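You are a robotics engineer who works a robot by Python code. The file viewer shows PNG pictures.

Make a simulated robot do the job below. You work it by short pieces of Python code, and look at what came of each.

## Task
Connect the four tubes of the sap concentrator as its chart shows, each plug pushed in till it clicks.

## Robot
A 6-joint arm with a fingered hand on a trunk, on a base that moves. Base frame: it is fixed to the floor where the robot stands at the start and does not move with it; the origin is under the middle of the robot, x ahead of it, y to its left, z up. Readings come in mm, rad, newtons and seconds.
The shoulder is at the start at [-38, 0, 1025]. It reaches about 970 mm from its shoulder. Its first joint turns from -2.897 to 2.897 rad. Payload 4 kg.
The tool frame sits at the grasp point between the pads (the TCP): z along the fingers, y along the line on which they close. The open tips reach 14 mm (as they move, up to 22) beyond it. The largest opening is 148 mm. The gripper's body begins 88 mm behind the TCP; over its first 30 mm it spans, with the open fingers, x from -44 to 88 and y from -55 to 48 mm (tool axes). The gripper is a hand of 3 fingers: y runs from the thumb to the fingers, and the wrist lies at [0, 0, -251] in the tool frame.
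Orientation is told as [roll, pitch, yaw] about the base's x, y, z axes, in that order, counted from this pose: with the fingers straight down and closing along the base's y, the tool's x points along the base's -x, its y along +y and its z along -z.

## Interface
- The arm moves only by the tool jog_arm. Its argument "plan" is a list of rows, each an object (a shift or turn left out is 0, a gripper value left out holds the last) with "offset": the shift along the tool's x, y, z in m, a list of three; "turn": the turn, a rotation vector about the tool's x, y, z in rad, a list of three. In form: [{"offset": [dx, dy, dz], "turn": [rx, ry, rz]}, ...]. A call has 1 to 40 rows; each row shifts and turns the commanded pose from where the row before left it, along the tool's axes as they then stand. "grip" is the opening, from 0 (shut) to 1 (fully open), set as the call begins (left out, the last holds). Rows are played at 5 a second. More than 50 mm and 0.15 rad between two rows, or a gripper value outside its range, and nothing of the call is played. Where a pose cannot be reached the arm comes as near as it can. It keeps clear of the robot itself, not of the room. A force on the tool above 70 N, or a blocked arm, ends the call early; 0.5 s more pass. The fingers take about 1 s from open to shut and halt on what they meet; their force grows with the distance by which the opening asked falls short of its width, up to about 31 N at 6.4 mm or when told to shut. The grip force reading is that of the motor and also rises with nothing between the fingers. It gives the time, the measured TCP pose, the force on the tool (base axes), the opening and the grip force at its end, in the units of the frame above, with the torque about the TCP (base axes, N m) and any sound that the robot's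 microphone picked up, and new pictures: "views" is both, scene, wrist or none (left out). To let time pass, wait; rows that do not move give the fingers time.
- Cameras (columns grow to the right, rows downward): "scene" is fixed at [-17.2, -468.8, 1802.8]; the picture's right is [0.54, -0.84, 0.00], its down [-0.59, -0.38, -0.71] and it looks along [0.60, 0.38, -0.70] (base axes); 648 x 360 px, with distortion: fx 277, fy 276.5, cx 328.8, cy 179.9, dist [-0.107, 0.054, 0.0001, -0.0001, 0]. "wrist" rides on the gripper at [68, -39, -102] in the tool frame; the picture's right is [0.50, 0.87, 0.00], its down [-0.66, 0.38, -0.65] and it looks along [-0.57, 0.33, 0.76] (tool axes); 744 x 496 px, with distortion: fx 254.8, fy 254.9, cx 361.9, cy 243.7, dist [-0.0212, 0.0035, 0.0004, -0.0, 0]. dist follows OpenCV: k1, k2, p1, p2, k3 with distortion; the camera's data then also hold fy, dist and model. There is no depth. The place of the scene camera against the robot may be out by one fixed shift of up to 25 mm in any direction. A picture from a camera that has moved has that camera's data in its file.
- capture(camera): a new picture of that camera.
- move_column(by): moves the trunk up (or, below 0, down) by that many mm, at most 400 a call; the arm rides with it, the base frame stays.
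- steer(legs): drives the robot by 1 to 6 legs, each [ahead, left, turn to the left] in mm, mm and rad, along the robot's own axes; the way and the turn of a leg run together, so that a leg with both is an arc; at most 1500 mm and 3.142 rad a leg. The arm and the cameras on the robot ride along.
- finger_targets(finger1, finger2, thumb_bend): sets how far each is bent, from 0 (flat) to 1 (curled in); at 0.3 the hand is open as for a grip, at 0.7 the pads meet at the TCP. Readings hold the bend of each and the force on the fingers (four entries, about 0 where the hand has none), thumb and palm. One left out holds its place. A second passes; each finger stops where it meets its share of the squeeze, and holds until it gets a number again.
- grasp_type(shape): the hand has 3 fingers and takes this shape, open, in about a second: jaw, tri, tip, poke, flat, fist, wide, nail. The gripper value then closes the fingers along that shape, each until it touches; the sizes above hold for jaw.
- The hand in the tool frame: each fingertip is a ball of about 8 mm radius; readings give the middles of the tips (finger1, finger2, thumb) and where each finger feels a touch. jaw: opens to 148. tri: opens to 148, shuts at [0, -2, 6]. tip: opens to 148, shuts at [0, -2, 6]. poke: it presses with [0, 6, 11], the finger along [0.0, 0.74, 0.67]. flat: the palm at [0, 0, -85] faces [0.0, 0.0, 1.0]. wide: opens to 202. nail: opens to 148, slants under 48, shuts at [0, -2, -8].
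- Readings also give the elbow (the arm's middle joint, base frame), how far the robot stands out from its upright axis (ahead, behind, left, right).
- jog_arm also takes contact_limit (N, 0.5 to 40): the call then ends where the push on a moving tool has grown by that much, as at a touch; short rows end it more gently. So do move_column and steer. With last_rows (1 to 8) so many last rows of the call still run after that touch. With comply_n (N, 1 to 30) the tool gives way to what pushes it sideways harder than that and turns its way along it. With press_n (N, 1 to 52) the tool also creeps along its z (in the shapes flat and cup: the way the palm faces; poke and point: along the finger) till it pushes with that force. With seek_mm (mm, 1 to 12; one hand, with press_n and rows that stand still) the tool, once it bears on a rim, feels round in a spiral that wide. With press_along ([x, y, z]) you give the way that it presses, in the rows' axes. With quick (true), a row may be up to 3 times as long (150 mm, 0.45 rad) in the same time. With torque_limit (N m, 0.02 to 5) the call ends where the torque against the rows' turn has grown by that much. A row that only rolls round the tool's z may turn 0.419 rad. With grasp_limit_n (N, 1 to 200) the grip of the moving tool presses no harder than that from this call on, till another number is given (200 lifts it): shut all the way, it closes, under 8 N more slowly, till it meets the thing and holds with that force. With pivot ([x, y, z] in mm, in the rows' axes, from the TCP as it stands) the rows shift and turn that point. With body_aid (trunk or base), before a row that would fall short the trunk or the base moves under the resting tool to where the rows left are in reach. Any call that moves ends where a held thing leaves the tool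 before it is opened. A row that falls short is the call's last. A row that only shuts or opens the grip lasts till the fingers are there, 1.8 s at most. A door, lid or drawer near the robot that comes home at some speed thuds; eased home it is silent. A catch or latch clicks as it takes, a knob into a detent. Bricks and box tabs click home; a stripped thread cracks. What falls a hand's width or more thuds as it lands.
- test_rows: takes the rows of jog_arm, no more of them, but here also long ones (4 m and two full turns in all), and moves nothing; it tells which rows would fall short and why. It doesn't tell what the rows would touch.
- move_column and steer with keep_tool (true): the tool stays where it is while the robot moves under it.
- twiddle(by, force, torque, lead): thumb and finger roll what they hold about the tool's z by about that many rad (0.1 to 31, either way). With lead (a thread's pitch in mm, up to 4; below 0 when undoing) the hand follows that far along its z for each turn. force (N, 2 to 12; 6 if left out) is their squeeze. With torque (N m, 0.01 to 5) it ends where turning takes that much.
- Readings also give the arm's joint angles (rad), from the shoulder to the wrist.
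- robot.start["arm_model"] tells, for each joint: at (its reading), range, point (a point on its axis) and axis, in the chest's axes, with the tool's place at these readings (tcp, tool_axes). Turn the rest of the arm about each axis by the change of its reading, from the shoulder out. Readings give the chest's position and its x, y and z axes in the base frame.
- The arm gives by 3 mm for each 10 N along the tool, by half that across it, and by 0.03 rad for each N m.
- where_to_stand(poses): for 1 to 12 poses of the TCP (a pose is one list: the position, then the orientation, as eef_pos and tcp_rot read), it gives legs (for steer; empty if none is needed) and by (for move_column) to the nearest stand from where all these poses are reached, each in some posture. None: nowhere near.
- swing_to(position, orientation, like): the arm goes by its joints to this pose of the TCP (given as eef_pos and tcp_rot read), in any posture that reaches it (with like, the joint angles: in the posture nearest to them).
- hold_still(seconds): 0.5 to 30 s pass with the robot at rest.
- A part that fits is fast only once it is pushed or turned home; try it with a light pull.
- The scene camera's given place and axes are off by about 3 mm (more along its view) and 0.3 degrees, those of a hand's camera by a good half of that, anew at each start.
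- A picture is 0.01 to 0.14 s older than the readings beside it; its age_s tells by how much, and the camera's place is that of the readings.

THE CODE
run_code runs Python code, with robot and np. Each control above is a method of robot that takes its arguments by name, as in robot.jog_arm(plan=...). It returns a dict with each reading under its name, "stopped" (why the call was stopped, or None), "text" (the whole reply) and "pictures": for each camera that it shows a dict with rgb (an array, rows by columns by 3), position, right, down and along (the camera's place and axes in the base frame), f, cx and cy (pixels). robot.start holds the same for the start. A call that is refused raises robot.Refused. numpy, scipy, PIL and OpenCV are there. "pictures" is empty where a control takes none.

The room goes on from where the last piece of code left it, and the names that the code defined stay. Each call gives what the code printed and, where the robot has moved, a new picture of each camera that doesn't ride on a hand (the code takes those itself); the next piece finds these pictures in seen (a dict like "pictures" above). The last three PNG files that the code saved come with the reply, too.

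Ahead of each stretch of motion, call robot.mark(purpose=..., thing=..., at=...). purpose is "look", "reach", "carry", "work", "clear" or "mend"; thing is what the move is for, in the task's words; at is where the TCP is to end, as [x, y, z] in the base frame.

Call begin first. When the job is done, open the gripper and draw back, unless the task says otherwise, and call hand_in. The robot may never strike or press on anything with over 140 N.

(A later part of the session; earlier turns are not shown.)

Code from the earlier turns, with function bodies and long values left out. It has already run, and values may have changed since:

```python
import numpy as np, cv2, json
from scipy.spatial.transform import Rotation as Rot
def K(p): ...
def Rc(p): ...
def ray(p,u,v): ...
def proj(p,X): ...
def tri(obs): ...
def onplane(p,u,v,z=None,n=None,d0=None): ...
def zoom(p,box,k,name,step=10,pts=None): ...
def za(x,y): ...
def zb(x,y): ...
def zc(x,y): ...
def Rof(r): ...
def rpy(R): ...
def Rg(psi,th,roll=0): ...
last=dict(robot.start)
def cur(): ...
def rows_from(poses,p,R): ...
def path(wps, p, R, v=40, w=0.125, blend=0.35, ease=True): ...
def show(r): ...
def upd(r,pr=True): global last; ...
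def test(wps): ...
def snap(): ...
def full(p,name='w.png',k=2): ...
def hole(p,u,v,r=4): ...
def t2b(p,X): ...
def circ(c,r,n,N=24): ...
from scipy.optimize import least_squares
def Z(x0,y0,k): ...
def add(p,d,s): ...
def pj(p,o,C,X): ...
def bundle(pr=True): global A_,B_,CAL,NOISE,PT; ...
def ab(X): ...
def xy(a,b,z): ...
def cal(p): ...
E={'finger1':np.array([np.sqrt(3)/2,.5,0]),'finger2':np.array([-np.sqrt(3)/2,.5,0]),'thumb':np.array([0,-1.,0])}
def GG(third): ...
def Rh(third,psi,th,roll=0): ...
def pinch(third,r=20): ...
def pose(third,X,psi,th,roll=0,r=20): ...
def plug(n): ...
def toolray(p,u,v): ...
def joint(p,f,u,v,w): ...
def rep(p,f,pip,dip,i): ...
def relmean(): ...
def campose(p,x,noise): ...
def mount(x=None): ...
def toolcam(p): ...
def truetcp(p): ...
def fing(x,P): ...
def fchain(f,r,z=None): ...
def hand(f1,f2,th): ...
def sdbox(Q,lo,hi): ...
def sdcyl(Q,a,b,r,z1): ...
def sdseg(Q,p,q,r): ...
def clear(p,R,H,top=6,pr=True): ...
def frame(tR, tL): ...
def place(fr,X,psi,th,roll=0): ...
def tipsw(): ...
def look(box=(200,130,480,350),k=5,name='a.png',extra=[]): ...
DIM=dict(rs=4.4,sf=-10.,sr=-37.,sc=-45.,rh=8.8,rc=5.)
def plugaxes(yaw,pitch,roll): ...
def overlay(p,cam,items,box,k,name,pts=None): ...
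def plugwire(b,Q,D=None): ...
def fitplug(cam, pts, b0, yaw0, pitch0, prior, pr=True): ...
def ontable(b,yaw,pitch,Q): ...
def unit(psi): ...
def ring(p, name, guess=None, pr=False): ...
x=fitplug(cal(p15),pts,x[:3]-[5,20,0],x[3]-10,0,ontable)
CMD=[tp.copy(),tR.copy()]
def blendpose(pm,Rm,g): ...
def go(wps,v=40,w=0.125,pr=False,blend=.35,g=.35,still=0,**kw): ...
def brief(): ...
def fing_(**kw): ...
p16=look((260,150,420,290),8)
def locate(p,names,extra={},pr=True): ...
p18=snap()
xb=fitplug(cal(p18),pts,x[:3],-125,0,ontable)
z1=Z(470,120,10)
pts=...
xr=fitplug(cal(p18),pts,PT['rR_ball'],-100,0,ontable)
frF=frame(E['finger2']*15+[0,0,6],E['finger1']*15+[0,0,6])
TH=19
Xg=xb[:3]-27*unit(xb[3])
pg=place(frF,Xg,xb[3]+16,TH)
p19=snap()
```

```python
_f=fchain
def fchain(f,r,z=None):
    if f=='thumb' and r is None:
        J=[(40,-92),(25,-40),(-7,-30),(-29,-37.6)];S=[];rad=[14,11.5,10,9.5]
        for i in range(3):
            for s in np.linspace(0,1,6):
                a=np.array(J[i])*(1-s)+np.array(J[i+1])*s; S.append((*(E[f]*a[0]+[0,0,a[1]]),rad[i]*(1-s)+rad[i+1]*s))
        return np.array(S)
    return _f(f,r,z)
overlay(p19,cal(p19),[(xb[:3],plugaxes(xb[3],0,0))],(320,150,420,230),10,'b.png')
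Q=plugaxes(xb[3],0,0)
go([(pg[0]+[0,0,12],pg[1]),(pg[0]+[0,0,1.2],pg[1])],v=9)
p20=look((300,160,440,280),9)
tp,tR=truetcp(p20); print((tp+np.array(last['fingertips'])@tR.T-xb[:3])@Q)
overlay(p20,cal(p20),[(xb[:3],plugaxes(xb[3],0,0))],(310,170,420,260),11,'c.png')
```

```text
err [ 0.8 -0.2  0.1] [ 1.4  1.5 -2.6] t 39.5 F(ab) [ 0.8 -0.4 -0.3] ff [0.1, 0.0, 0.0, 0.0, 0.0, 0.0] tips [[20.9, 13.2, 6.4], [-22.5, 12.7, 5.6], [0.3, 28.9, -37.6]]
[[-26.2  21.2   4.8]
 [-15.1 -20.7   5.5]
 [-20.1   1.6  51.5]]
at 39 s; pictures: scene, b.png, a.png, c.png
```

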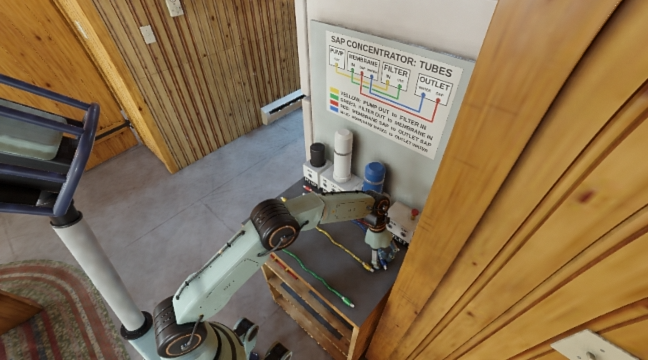

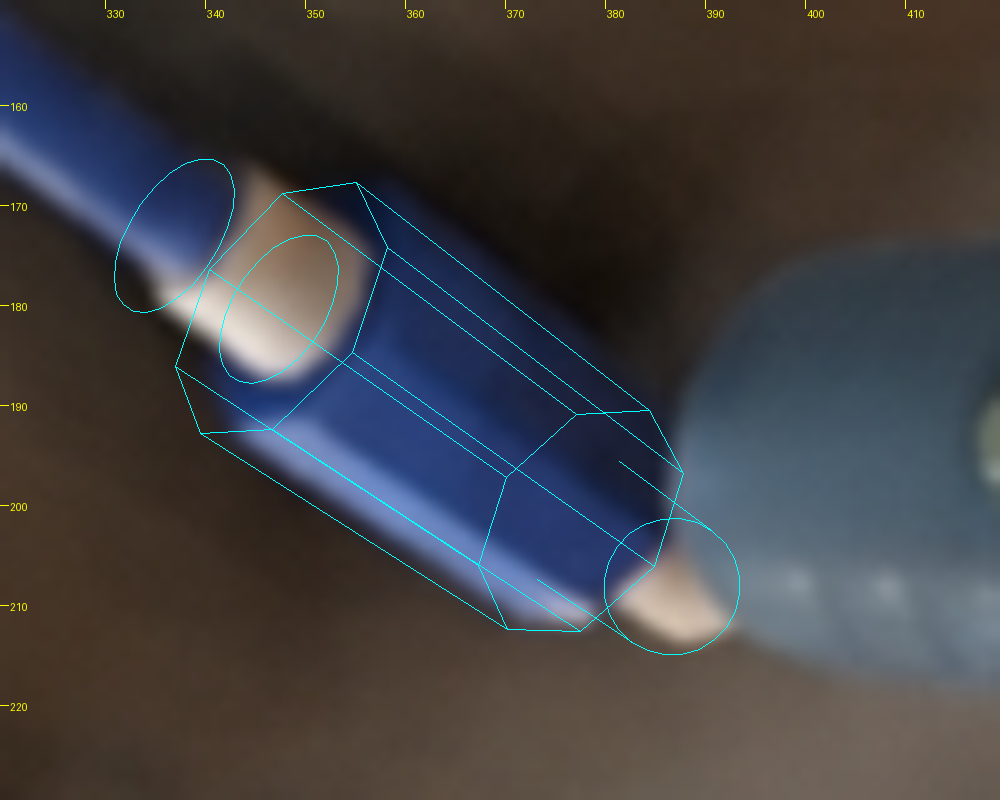

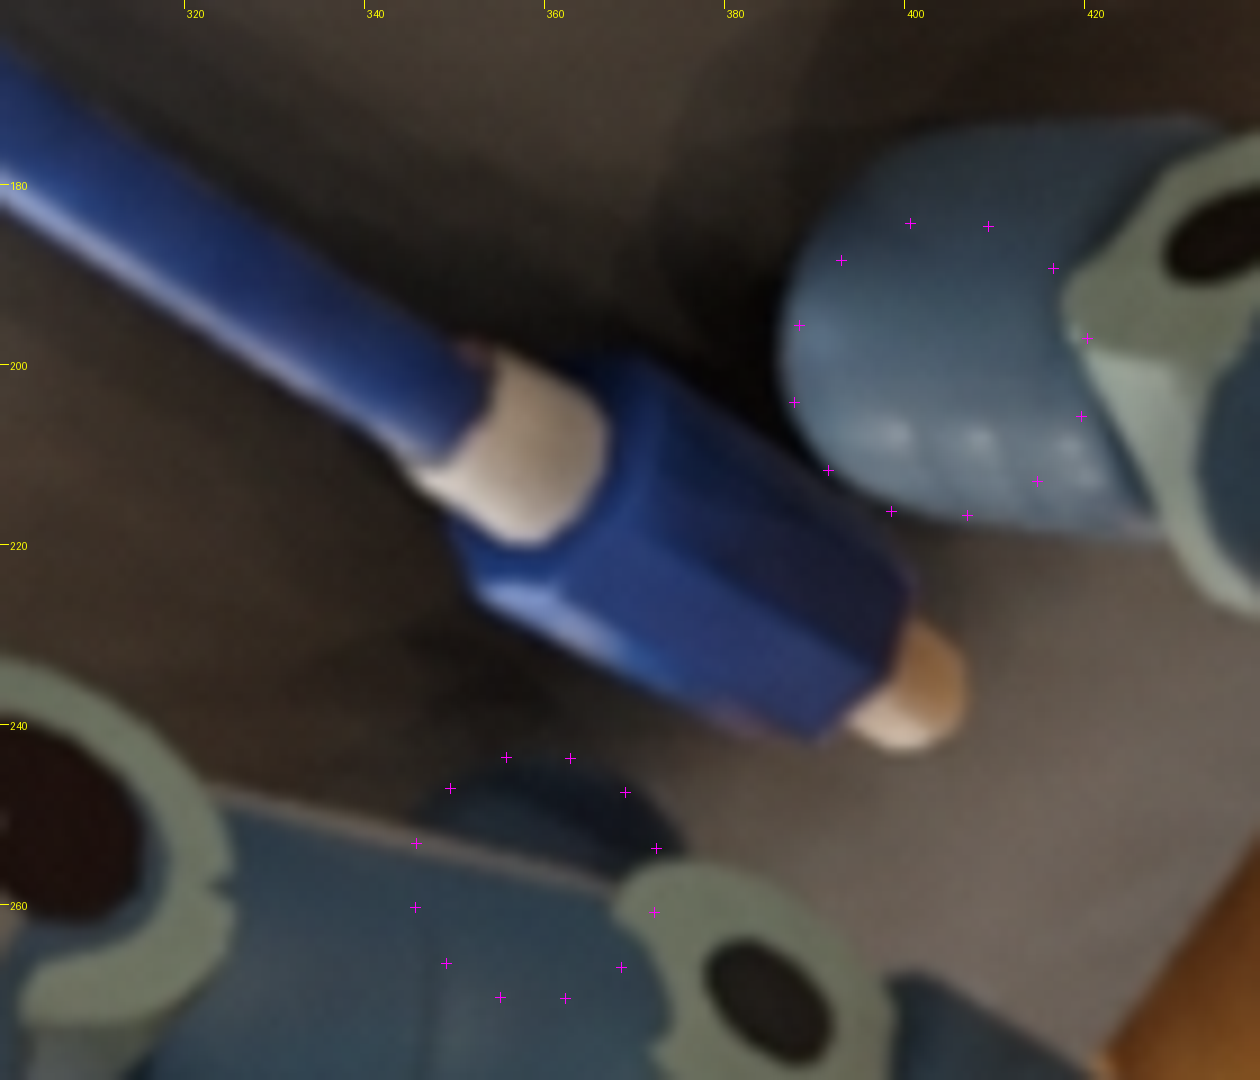

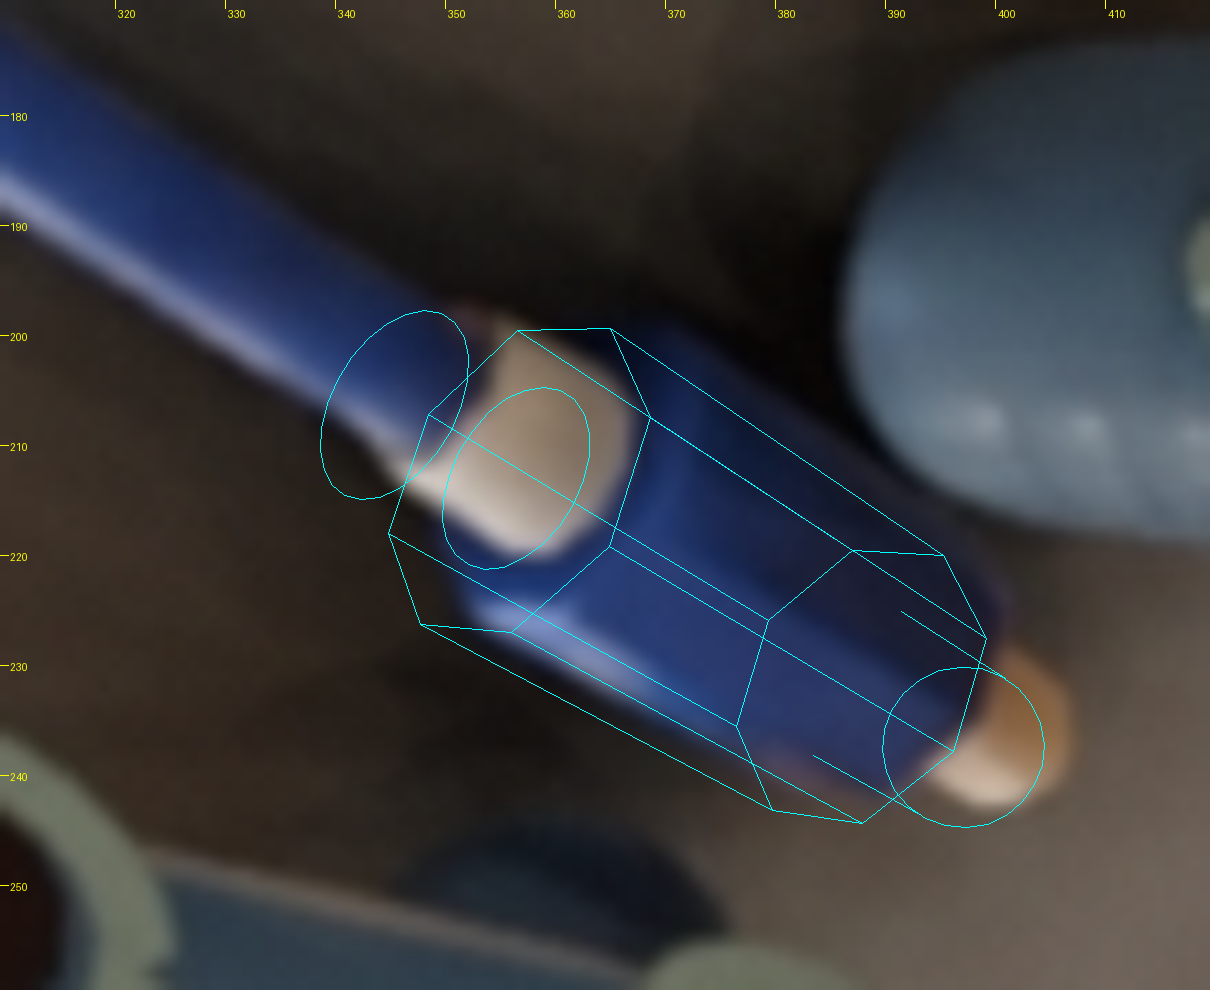

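```python
DIM.update(sf=-10.5)
z1=Z(300,160,9)
pts20=dict(ball=[z1(968,690),z1(945,738),z1(905,753),z1(945,637)],body=[z1(700,395),z1(880,535),z1(520,620),z1(760,738)],col=[z1(555,370),z1(470,517)],colfront=[z1(609,435),z1(545,537)],bodyfront=[z1(890,678)])
x20=fitplug(cal(p20),pts20,xb[:3],xb[3],0,ontable)
z1=Z(320,150,10)
pts19=dict(ball=[z1(690,643),z1(725,632)],stem=[z1(640,620)],body=[z1(270,465),z1(520,610)],col=[z1(310,195),z1(210,348)],colfront=[z1(374,250),z1(310,368)],bodyfront=[z1(635,572)])
x19=fitplug(cal(p19),pts19,xb[:3],xb[3],0,ontable)
def addplug(p,name,x,s=.7):
    e=plugaxes(x[3],x[4],0)[:,0]; uv=proj(cal(p),[x[:3],x[:3]-40.3*e]); add(p,{name+'_ball':tuple(uv[0]),name+'_col':tuple(uv[1])},s)
addplug(p18,'b2',xb);addplug(p19,'b2',x19);addplug(p20,'b2',x20)
add(p18,{n:ring(p18,n) for n in['o_wat','o_sap']},.3)
add(p18,dict(yR_ball=Z(270,90,9)(343,644),yR_col=Z(270,90,9)(221,188),gR_ball=Z(80,125,10)(668,545)),.7)
add(p16,{'o_sap':ring(p16,'o_sap')},.3)
bundle()
tp,tR=truetcp(p20); b,d,ps=plug('b2');Q=plugaxes(ps,0,0); print(ab(b),ps);print((tp+np.array(last['fingertips'])@tR.T-b)@Q)
print((tp+np.array([E['finger1']*15+[0,0,5.7],E['finger2']*15+[0,0,5.7]])@tR.T-b)@Q, tp-CMD[0])
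```

```text
fit [ 490.4 -379.4  869.1 -131.8   -0.5] res [-0.  -0.  -0.1  0.   0.5 -0.1  0.7 -0.   0.1  0.1  0.1  0.1 -0.2] prior [ 0.3 -1.1] sd [0.4 0.3 0.3 0.4 0.4]
fit [ 490.1 -379.1  868.9 -131.1   -0.9] res [-0.  -0.1 -0.2  0.9  0.2  0.4  0.3  0.7  0.2 -0.7] prior [-0.1 -1.8] sd [0.3 0.3 0.3 0.4 0.4]
cost 30.592729191582535 168
mount [2.  0.8 2.7] [-0.16, 0.05, -0.0] sd [0.3 0.8 0.7] [0.08, 0.09, 0.09]
scene [ -3.5   5.  -12.7] [ 0.1  0.2 -0.3]
psi -9.356544206211046 [('a', np.float64(676.1)), ('zs', np.float64(920.3)), ('zp', np.float64(868.9)), ('zt', np.float64(861.7))] [0.6 1.  1.1 1.6]
big [(5, 'yR_ball', [-1.6, 0.2])]
[ 544.5 -294.6  868.8] -131.32036057792664
[[-27.3  20.    4.9]
 [-16.1 -22.    5.6]
 [-21.1   0.4  51.7]]
[[-30.5  10.8   3.7]
 [-23.4 -14.2   3.8]] [-1.4 -0.2  0.1]
at 39 s; pictures: none, as the robot has not moved
```

```python
go([(CMD[0]+Q@np.array([0,1.2,-1.5]),CMD[1])],v=3)
fing_(finger1=0.675,finger2=0.675)
p21=look((300,160,440,280),9)
```

```text
err [-0.2 -0.1 -1.4] [ 0.9  1.  -1.7] t 39.9 F(ab) [-0.  -0.6 -0.1] ff [0.0, 0.0, 0.0, 0.0, 0.0, 0.0] tips [[20.9, 13.2, 6.4], [-22.5, 12.7, 5.6], [-0.5, 27.8, -37.3]]
t 41.2 F(ab) [-0.5 -0.6  1.9] ff [9.4, 11.5, 0.0, 0.1, 0.1, 0.1] tips [[14.5, 3.7, 6.1], [-13.2, 5.7, 7.2], [-0.5, 27.8, -37.3]]
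   >> touch: [[7.9, 3.1, 6.1], [-8.6, 5.7, 9.1], -]
   bend [0.67, 0.66, 1.0]
at 41 s; pictures: scene, a.png
```

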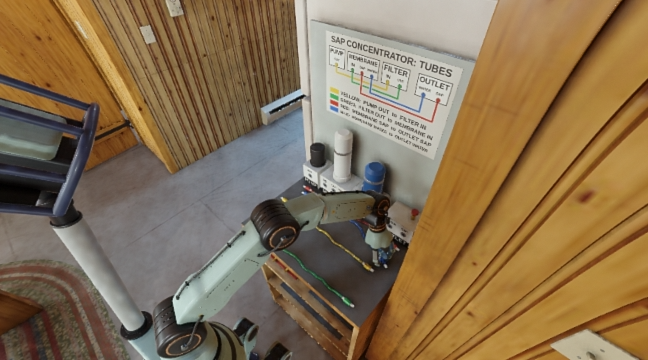

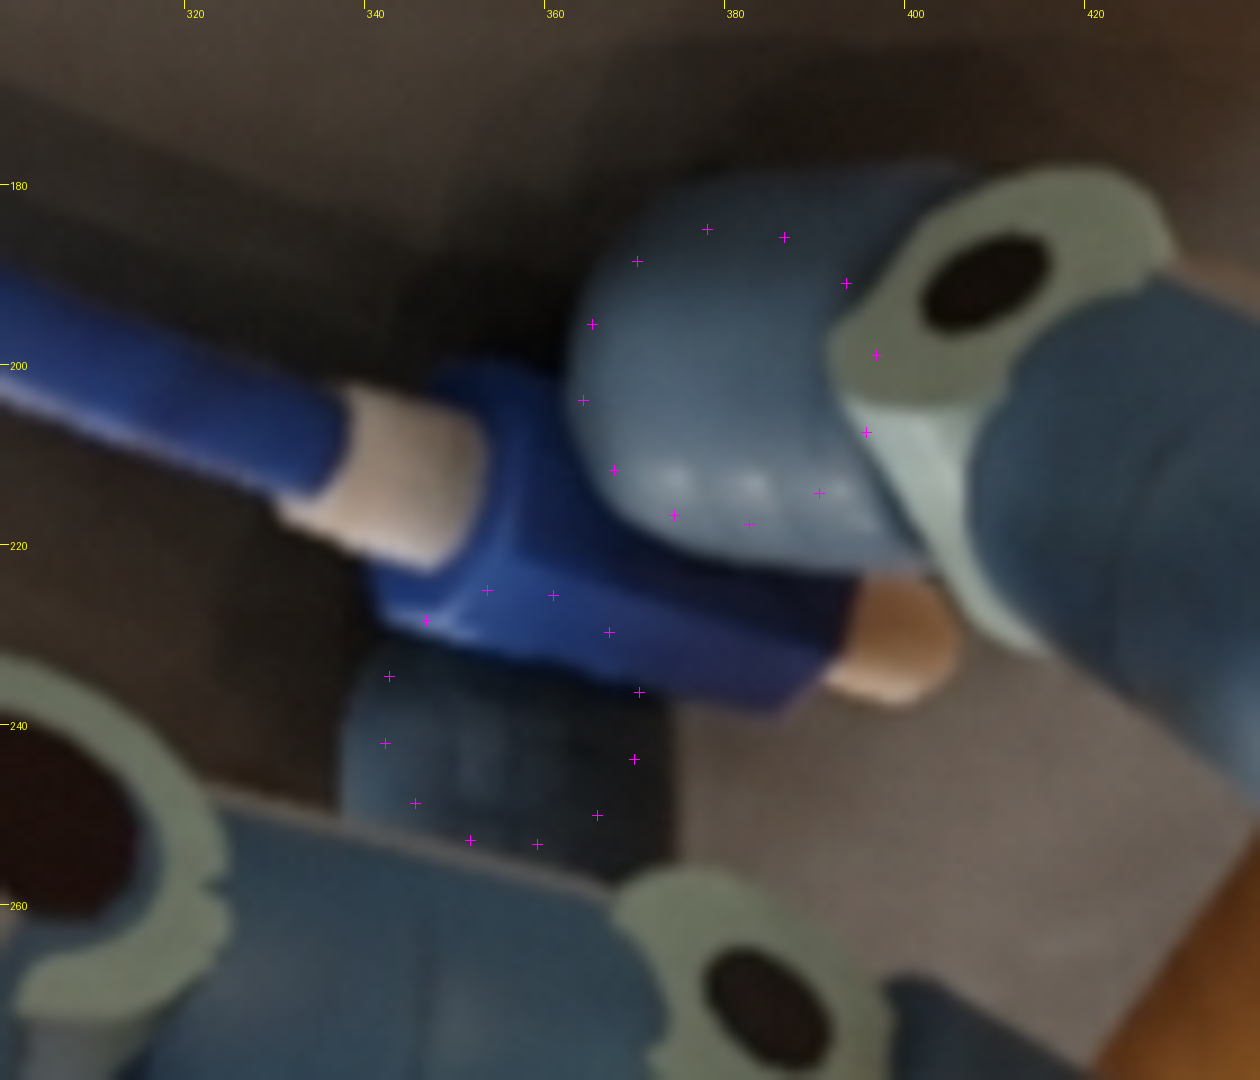

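```python
def checkpath(wps,H,v=15,top=4):
    best={}
    for q,Q_ in path(wps,CMD[0],CMD[1],v,.06,ease=False):
        for c,k,n in clear(q,Q_,H,pr=False):
            if c<best.get((k,n),1e9): best[(k,n)]=c
    print(sorted([(c,)+k for k,c in best.items()])[:top])
PSI=np.degrees(CAL['psi'])
HF=hand((15,),(15,),(None,))
frH=(np.array([0,4.5,7.5]),frF[1])
X0=CMD[0]+CMD[1]@frH[0]; ps0=xb[3]+16
S_=PT['o_wat']
wps=[place(frH,X0+[0,0,32],ps0,TH),place(frH,S_-92*A_-22*B_,PSI-40,TH),place(frH,S_-53*A_,PSI,TH)]
checkpath(wps,HF,top=6)
robot.mark(purpose='carry',thing='blue tube, right plug to OUTLET WATER',at=place(frH,S_-18*A_,PSI,TH)[0].tolist())
go(wps,v=20,w=.11,blend=.45)
p22=look((300,160,440,280),9,extra=[PT['o_wat'],PT['o_sap']]); full(p22)
```

```text
[(7.4, 'cam', 'outlet'), (14.0, 'f1', 'table'), (14.1, 'f2', 'table'), (35.3, 'f1', 'outlet'), (35.3, 'f2', 'outlet'), (35.4, 'th', 'outlet')]
err [1.7 0.9 2. ] [-3.5 -2.9  1.1] t 45.7 F(ab) [0.1 0.6 0. ] ff [9.9, 9.7, 0.0, 0.0, 0.0, 0.0] tips [[14.5, 7.5, 6.1], [-11.9, 7.3, 6.6], [-0.2, 28.8, -37.8]]
   >> touch: [[9.3, 6.9, 6.5], [-7.4, 8.4, 7.6], -]
at 46 s; pictures: scene, a.png, w.png
```

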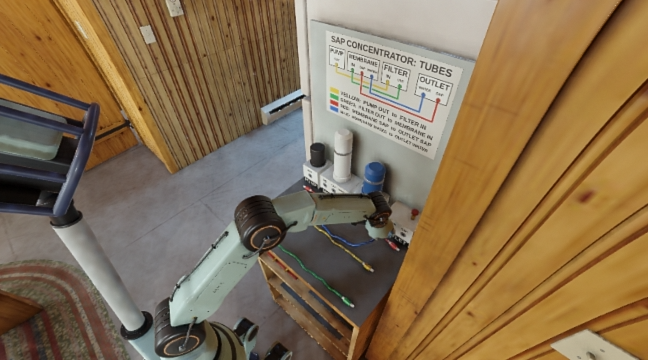

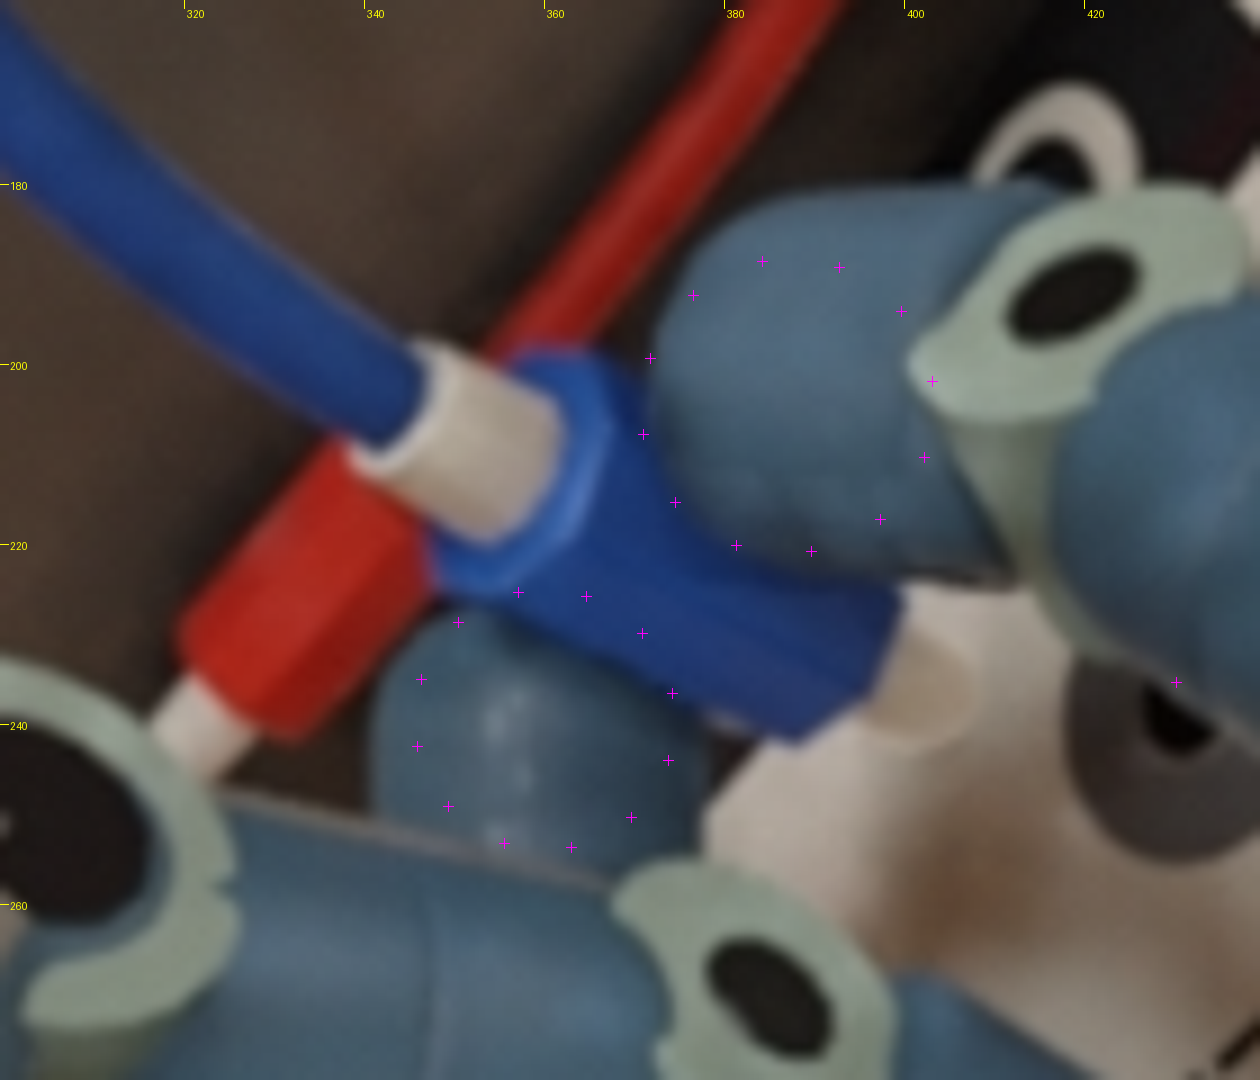

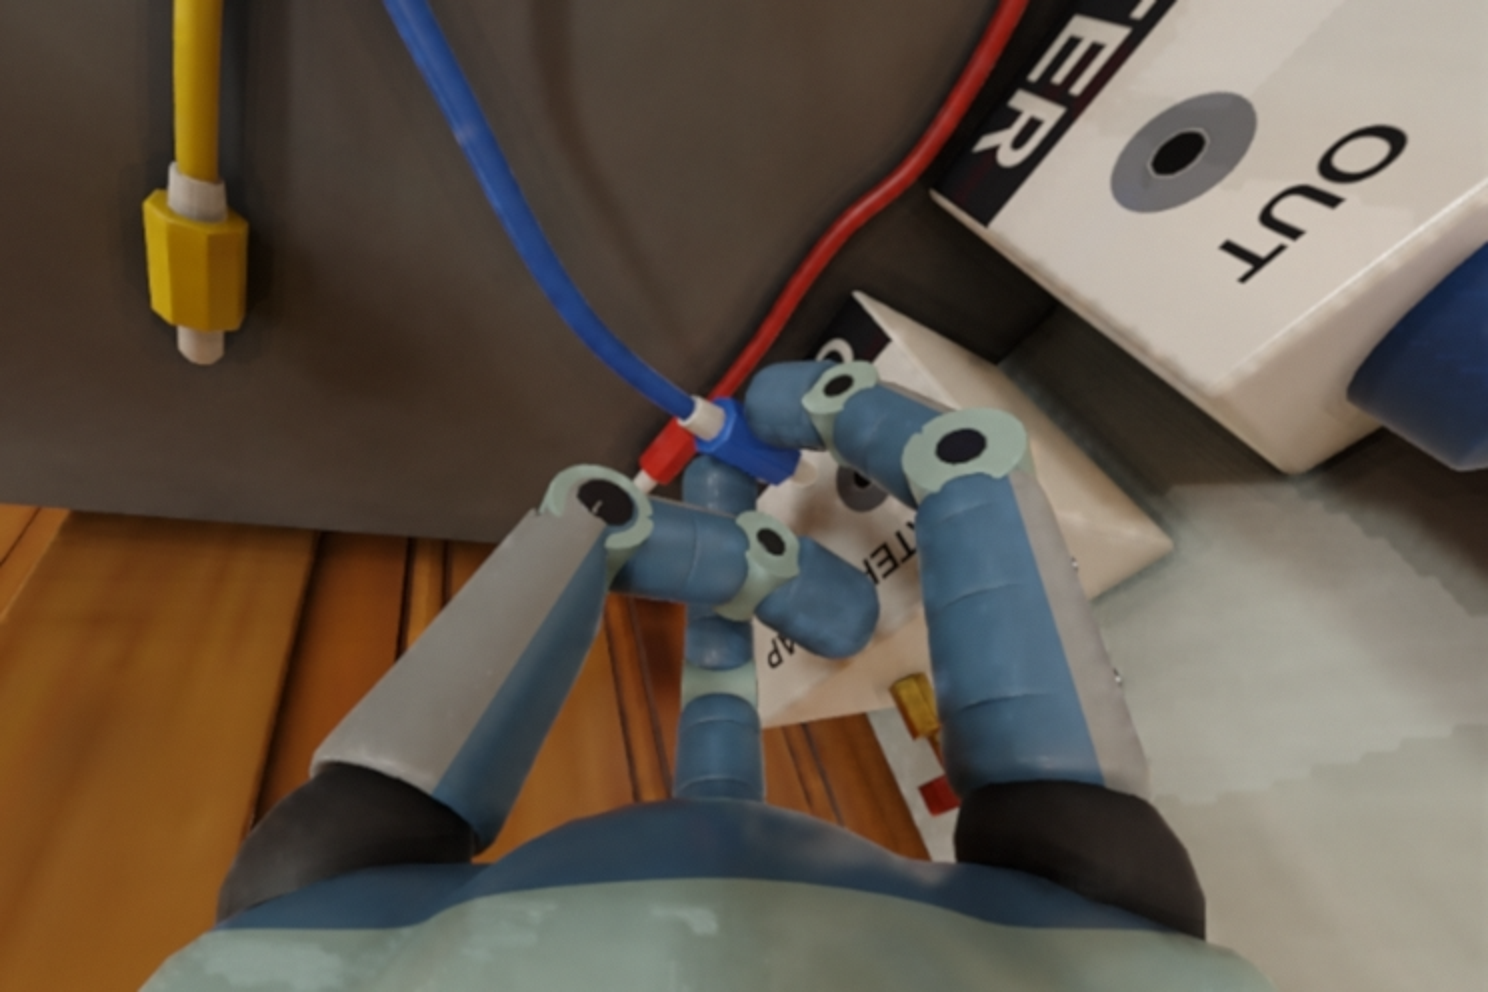

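```python
locate(p22,['o_wat','f_out'])
def zoomc(p,box,k,name,pts=None,gam=.7):
    q=dict(p); a=p['rgb'].astype(float)/255; q['rgb']=(255*np.clip(a**gam*1.1,0,1)).astype(np.uint8); zoom(q,box,k,name,pts=pts)
zoomc(p22,(325,185,425,255),14,'a.png')
```

```text
loc [-1.1  0.3 -0.6] [0.2 0.8 0.1] res [-0.3  0.2 -0.  -0.3]
at 46 s; pictures: a.png
```

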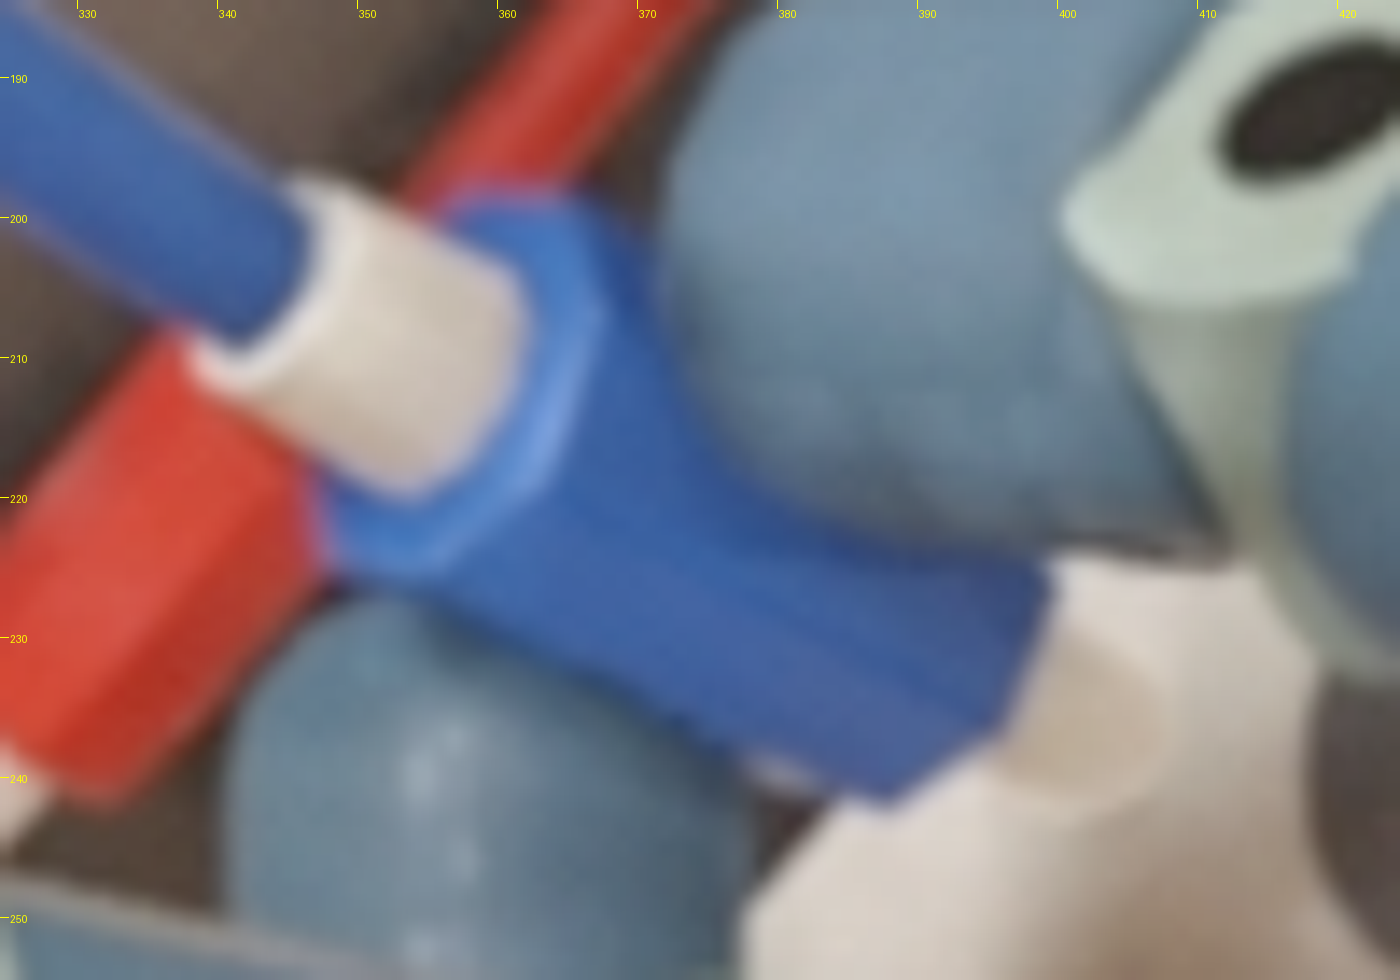

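```python
def heldprior(p):
    tp,tR=truetcp(p); T=np.array(last['fingertips'])[:2]; C=np.array([t for t in last['touch'][:2]],float)
    mid=tp+tR@(T.mean(0)); cm=tp+tR@C.mean(0); Lw=tR[:,0]
    def pri(b,yaw,pitch,Q):
        e=Q[:,0]; d=mid-b; d-=e*(d@e); l=Lw-e*(Lw@e); l/=np.linalg.norm(l); u=np.cross(e,l)
        return [(d@l)/.5,(d@u-1.3)/1.,pitch/15]
    return pri
def held(p,pts,x0=None,box=None):
    tp,tR=truetcp(p); f=tR@np.array([0,np.cos(np.radians(TH)),np.sin(np.radians(TH))])
    b0=tp+tR@np.array([0,7,7.])+28*f
    x=fitplug(cal(p),pts,b0,np.degrees(np.arctan2(f[1],f[0])),0,heldprior(p))
    Q=plugaxes(x[3],x[4],0); print('ball',ab(x[:3]),'yaw vs panel',round(x[3]-PSI,1),'pitch',round(x[4],1),'tips in plug frame',((tp+np.array(last['fingertips'])[:2]@tR.T-x[:3])@Q).round(1).tolist())
    if box: overlay(p,cal(p),[(x[:3],Q)],box,13,'b.png')
    return x
z1=Z(325,185,14)
pts=dict(ball=[z1(1172,725),z1(1140,790),z1(1075,812),z1(1140,672)],body=[z1(620,232),z1(430,590),z1(800,785)],col=[z1(420,215),z1(280,440)],colfront=[z1(528,320),z1(490,425),z1(430,492)],colrear=[z1(356,255),z1(300,355)],bodyfront=[z1(1028,665),z1(950,775)])
xh=held(p22,pts,box=(325,185,425,255)); print(ab(PT['o_wat']))
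```

```text
fit [ 610.1 -320.4  927.3  -11.9   17.7] res [-1.6 -1.   1.8  1.   0.2  0.   0.5  0.3  0.4  0.   0.1  0.1  0.9  0.6 -3.4 -1.7] prior [1.8 3.4 1.2] sd [0.3 0.4 0.4 0.4 0.6]
ball [ 654.1 -216.9  927.3] yaw vs panel -2.6 pitch 17.7 tips in plug frame [[-28.8, 14.0, 5.1], [-27.8, -12.3, 4.3]]
[ 676.1 -216.7  920.4]
at 46 s; pictures: b.png
```

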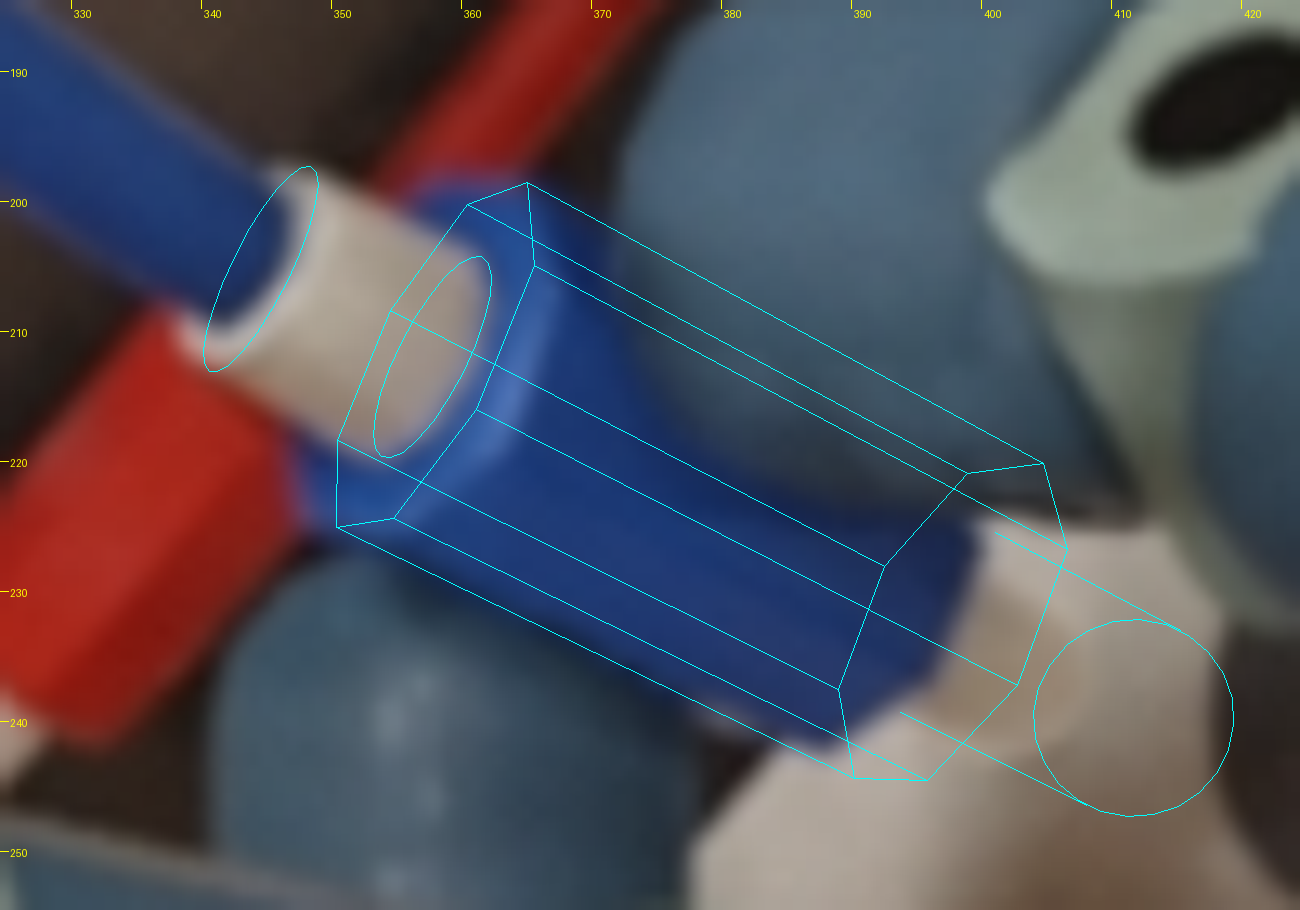

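```python
def fitplug(cam,pts,b0,yaw0,pitch0,prior,pr=True,cost=False):
    rays={k:[ray(cam,*uv) for uv in v] for k,v in pts.items()}
    def res(x,only=False):
        b=x[:3];Q=plugaxes(x[3],x[4],0);e=Q[:,0];r=[]
        for k,rr in rays.items():
            for o,d in rr:
                if k in('body','col','stem'):
                    n=np.cross(d,e);r.append(abs((o-b)@n)/np.linalg.norm(n)-dict(body=7.8,col=DIM['rc']+.2,stem=DIM['rs'])[k])
                else:
                    n=np.cross(d,e);n/=np.linalg.norm(n);m=np.cross(n,d);m*=np.sign(m@e)  # m: the plug's direction as seen
                    if k=='ball':
                        w=np.array([(o-b)@n,(o-b)@m]); r.append(np.linalg.norm(w)-DIM['rs'] if w[1]>-1 else abs(w[0])-DIM['rs']+w[1]+1)
                    else:
                        s,rad=dict(colfront=(DIM['sr'],DIM['rc']+.1),colrear=(DIM['sc'],DIM['rc']),bodyfront=(DIM['sf'],7.7),bodyrear=(DIM['sr'],7.7))[k]
                        w=o-b-s*e; t=np.clip(w@n/rad,-.999,.999); ca=e@d   # arc on the side that faces the camera
                        r.append((w@m-rad*ca*np.sqrt(1-t*t))/np.sqrt(1+(ca*t)**2/(1-t*t)))
        r=np.array(r)
        return r if only else np.r_[r/.25,prior(b,x[3],x[4],Q)]
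    s=least_squares(res,np.r_[b0,yaw0,pitch0],x_scale=[1,1,1,2,2])
    if pr: print('fit',s.x,'res',res(s.x,True),'prior',np.array(prior(s.x[:3],s.x[3],s.x[4],plugaxes(s.x[3],s.x[4],0))),'sd',np.sqrt(np.diag(np.linalg.pinv(s.jac.T@s.jac))))
    return (s.x,s.cost) if cost else s.x
def held(p,pts,box=None):
    tp,tR=truetcp(p); f=tR@np.array([0,np.cos(np.radians(TH)),np.sin(np.radians(TH))]); y0=np.degrees(np.arctan2(f[1],f[0])); pri=heldprior(p); c=tp+tR@np.array([0,7,7.])
    sol=[fitplug(cal(p),pts,c+28*plugaxes(y0+dy,dp,0)[:,0],y0+dy,dp,pri,False,True) for dy in(-14,0,14) for dp in(-6,8)]
    x=min(sol,key=lambda s:s[1])[0]; x=fitplug(cal(p),pts,x[:3],x[3],x[4],pri)
    Q=plugaxes(x[3],x[4],0); print('ball',ab(x[:3]),'yaw vs panel',round(x[3]-PSI,1),'pitch',round(x[4],1),'tips in plug frame',((tp+np.array(last['fingertips'])[:2]@tR.T-x[:3])@Q).round(1).tolist())
    if box: overlay(p,cal(p),[(x[:3],Q)],box,13,'b.png')
    return x
print('check on the table:');fitplug(cal(p20),pts20,xb[:3],xb[3],0,lambda b,y,pi,Q:[(b[2]-27*Q[2,0]-CAL['zp'])/.5])
xh=held(p22,pts,box=(325,185,425,255)); print(ab(PT['o_wat']))
```

```text
check on the table:
fit [ 489.3 -379.3  868.8 -131.7   -0.5] res [ 0.1  0.1  0.   0.1  0.3 -0.3  0.4 -0.3  0.  -0.1  0.   0.  -0.2] prior [0.1] sd [0.5 0.3 0.4 0.4 0.5]
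fit [ 606.3 -323.4  921.4  -21.8    2.7] res [ 0.4  0.3 -0.2 -0.6 -0.2 -0.6 -0.2 -0.2  0.1  0.  -0.   0.3  0.1 -0.1 -0.3 -0.1] prior [0.3 1.7 0.2] sd [0.5 0.5 0.5 0.4 0.5]
ball [ 650.8 -220.5  921.4] yaw vs panel -12.5 pitch 2.7 tips in plug frame [[-28.4, 13.0, 3.4], [-22.7, -12.8, 2.6]]
[ 676.1 -216.7  920.4]
at 46 s; pictures: b.png
```

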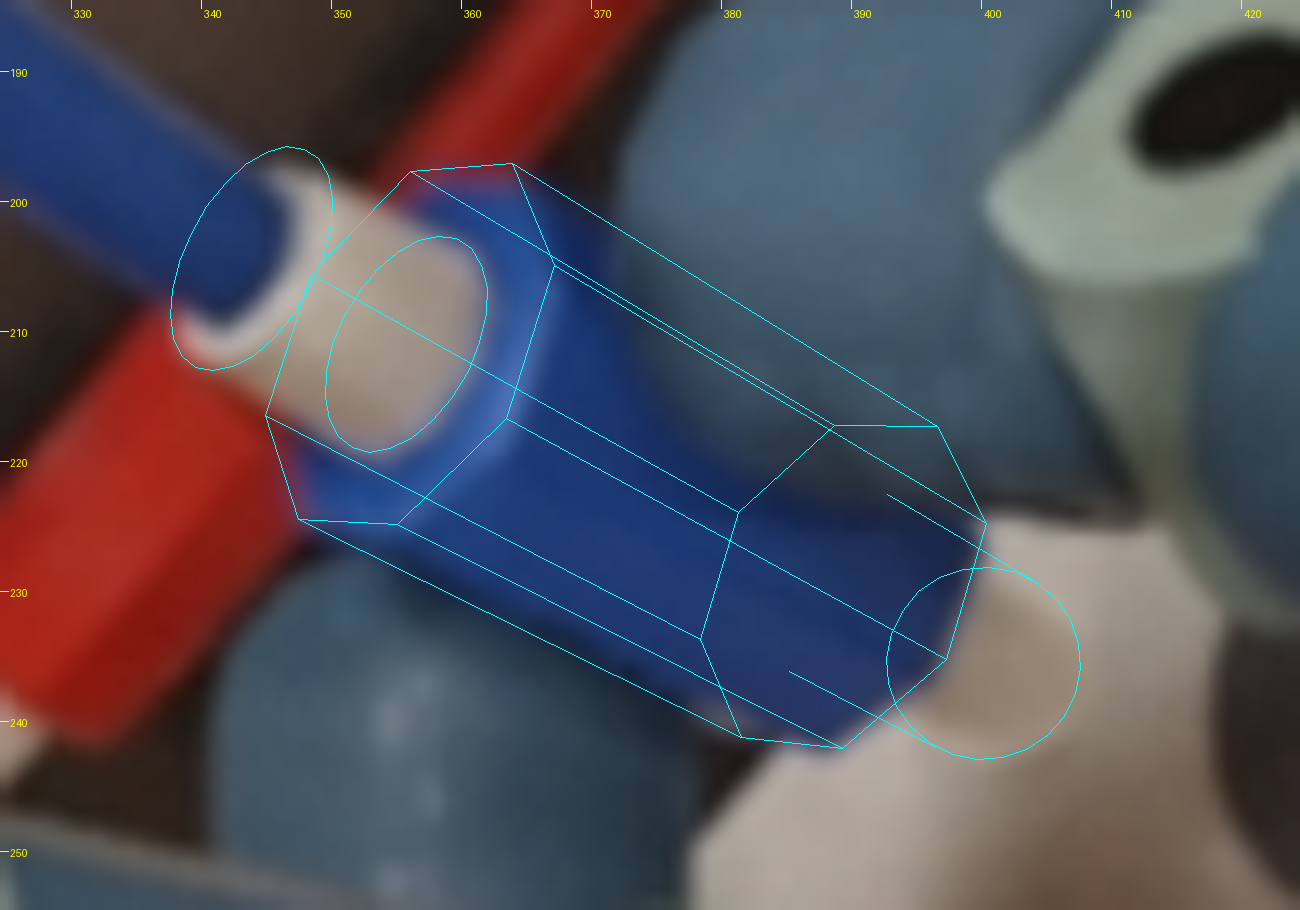

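```python
def aim(p,x,ball,dyaw=0,dpitch=0):
    # command that takes the plug's nose from where the picture shows it to 'ball', turning about the nose
    l=unit(x[3]+90); dR=Rot.from_rotvec([0,0,np.radians(dyaw)]).as_matrix()@Rot.from_rotvec(-l*np.radians(dpitch)).as_matrix()
    return np.array(ball)+dR@(CMD[0]-x[:3]),dR@CMD[1]
print(truetcp(p22)[0]-CMD[0])
go([aim(p22,xh,PT['o_wat']-8.5*A_,6,0)],v=8,w=.04)
p23=snap(); locate(p23,['o_wat','f_out']); zoomc(p23,(325,185,435,265),12,'a.png',pts=proj(cal(p23),[PT['o_wat']]))
```

```text
[-0.3  0.4  0.1]
err [-2.   0.   0.1] [-0.1 -2.2 -2. ] t 46.8 F(ab) [0.6 0.5 0. ] ff [9.4, 9.3, 0.0, 0.1, 0.0, 0.0] tips [[14.5, 9.2, 6.1], [-11.7, 5.7, 5.6], [-0.2, 28.8, -37.8]]
   >> touch: [[9.7, 7.8, 7.6], [-7.2, 6.9, 7.3], -]
loc [-0.4 -0.1  0.2] [-0.2  0.1 -0. ] res [-0.1  0.3 -0.  -0.1]
at 47 s; pictures: scene, a.png
```

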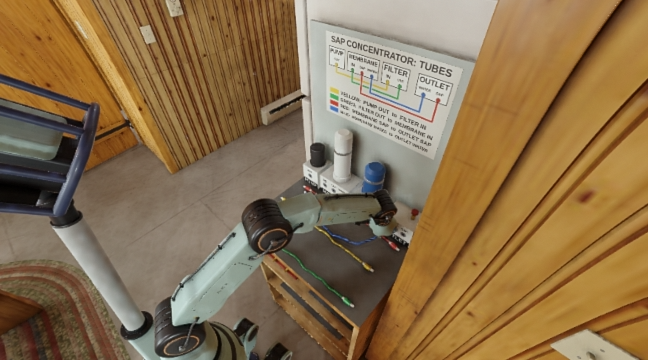

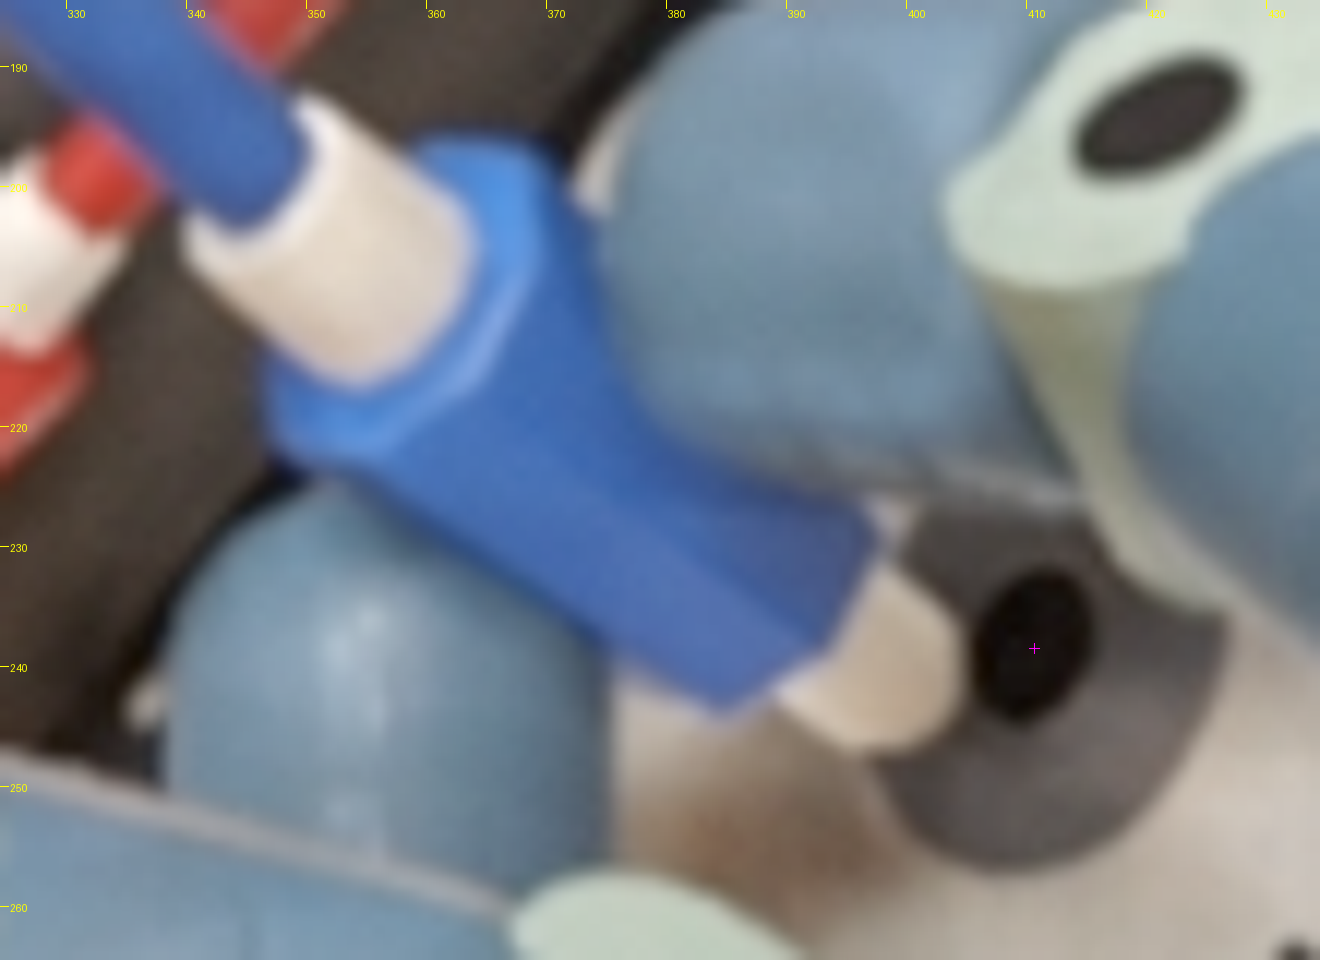

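```python
z1=Z(325,185,12)
pts=dict(ball=[z1(968,670),z1(935,735),z1(875,757),z1(940,605)],body=[z1(575,190),z1(400,500),z1(620,660)],col=[z1(380,143),z1(240,318)],colfront=[z1(475,250),z1(440,335),z1(370,388)],colrear=[z1(347,165),z1(285,258)],bodyfront=[z1(858,600),z1(780,682)])
xh=held(p23,pts,box=(325,185,425,265)); print(ab(PT['o_wat']))
full(p23); zoom(seen['scene'],(270,170,430,310),7,'c.png')
```

```text
fit [ 621.7 -325.1  921.5  -22.2    5.5] res [ 0.1  0.3  0.4 -0.2  0.1 -0.7 -0.5 -0.4  0.1 -0.1  0.1  0.3  0.1  0.1 -0.6 -0.6] prior [0.3 2.4 0.4] sd [0.6 0.5 0.5 0.3 0.6]
ball [ 666.2 -219.7  921.5] yaw vs panel -12.9 pitch 5.5 tips in plug frame [[-28.1, 13.0, 4.3], [-23.1, -12.9, 3.2]]
[ 676.1 -216.7  920.4]
at 47 s; pictures: b.png, w.png, c.png
```

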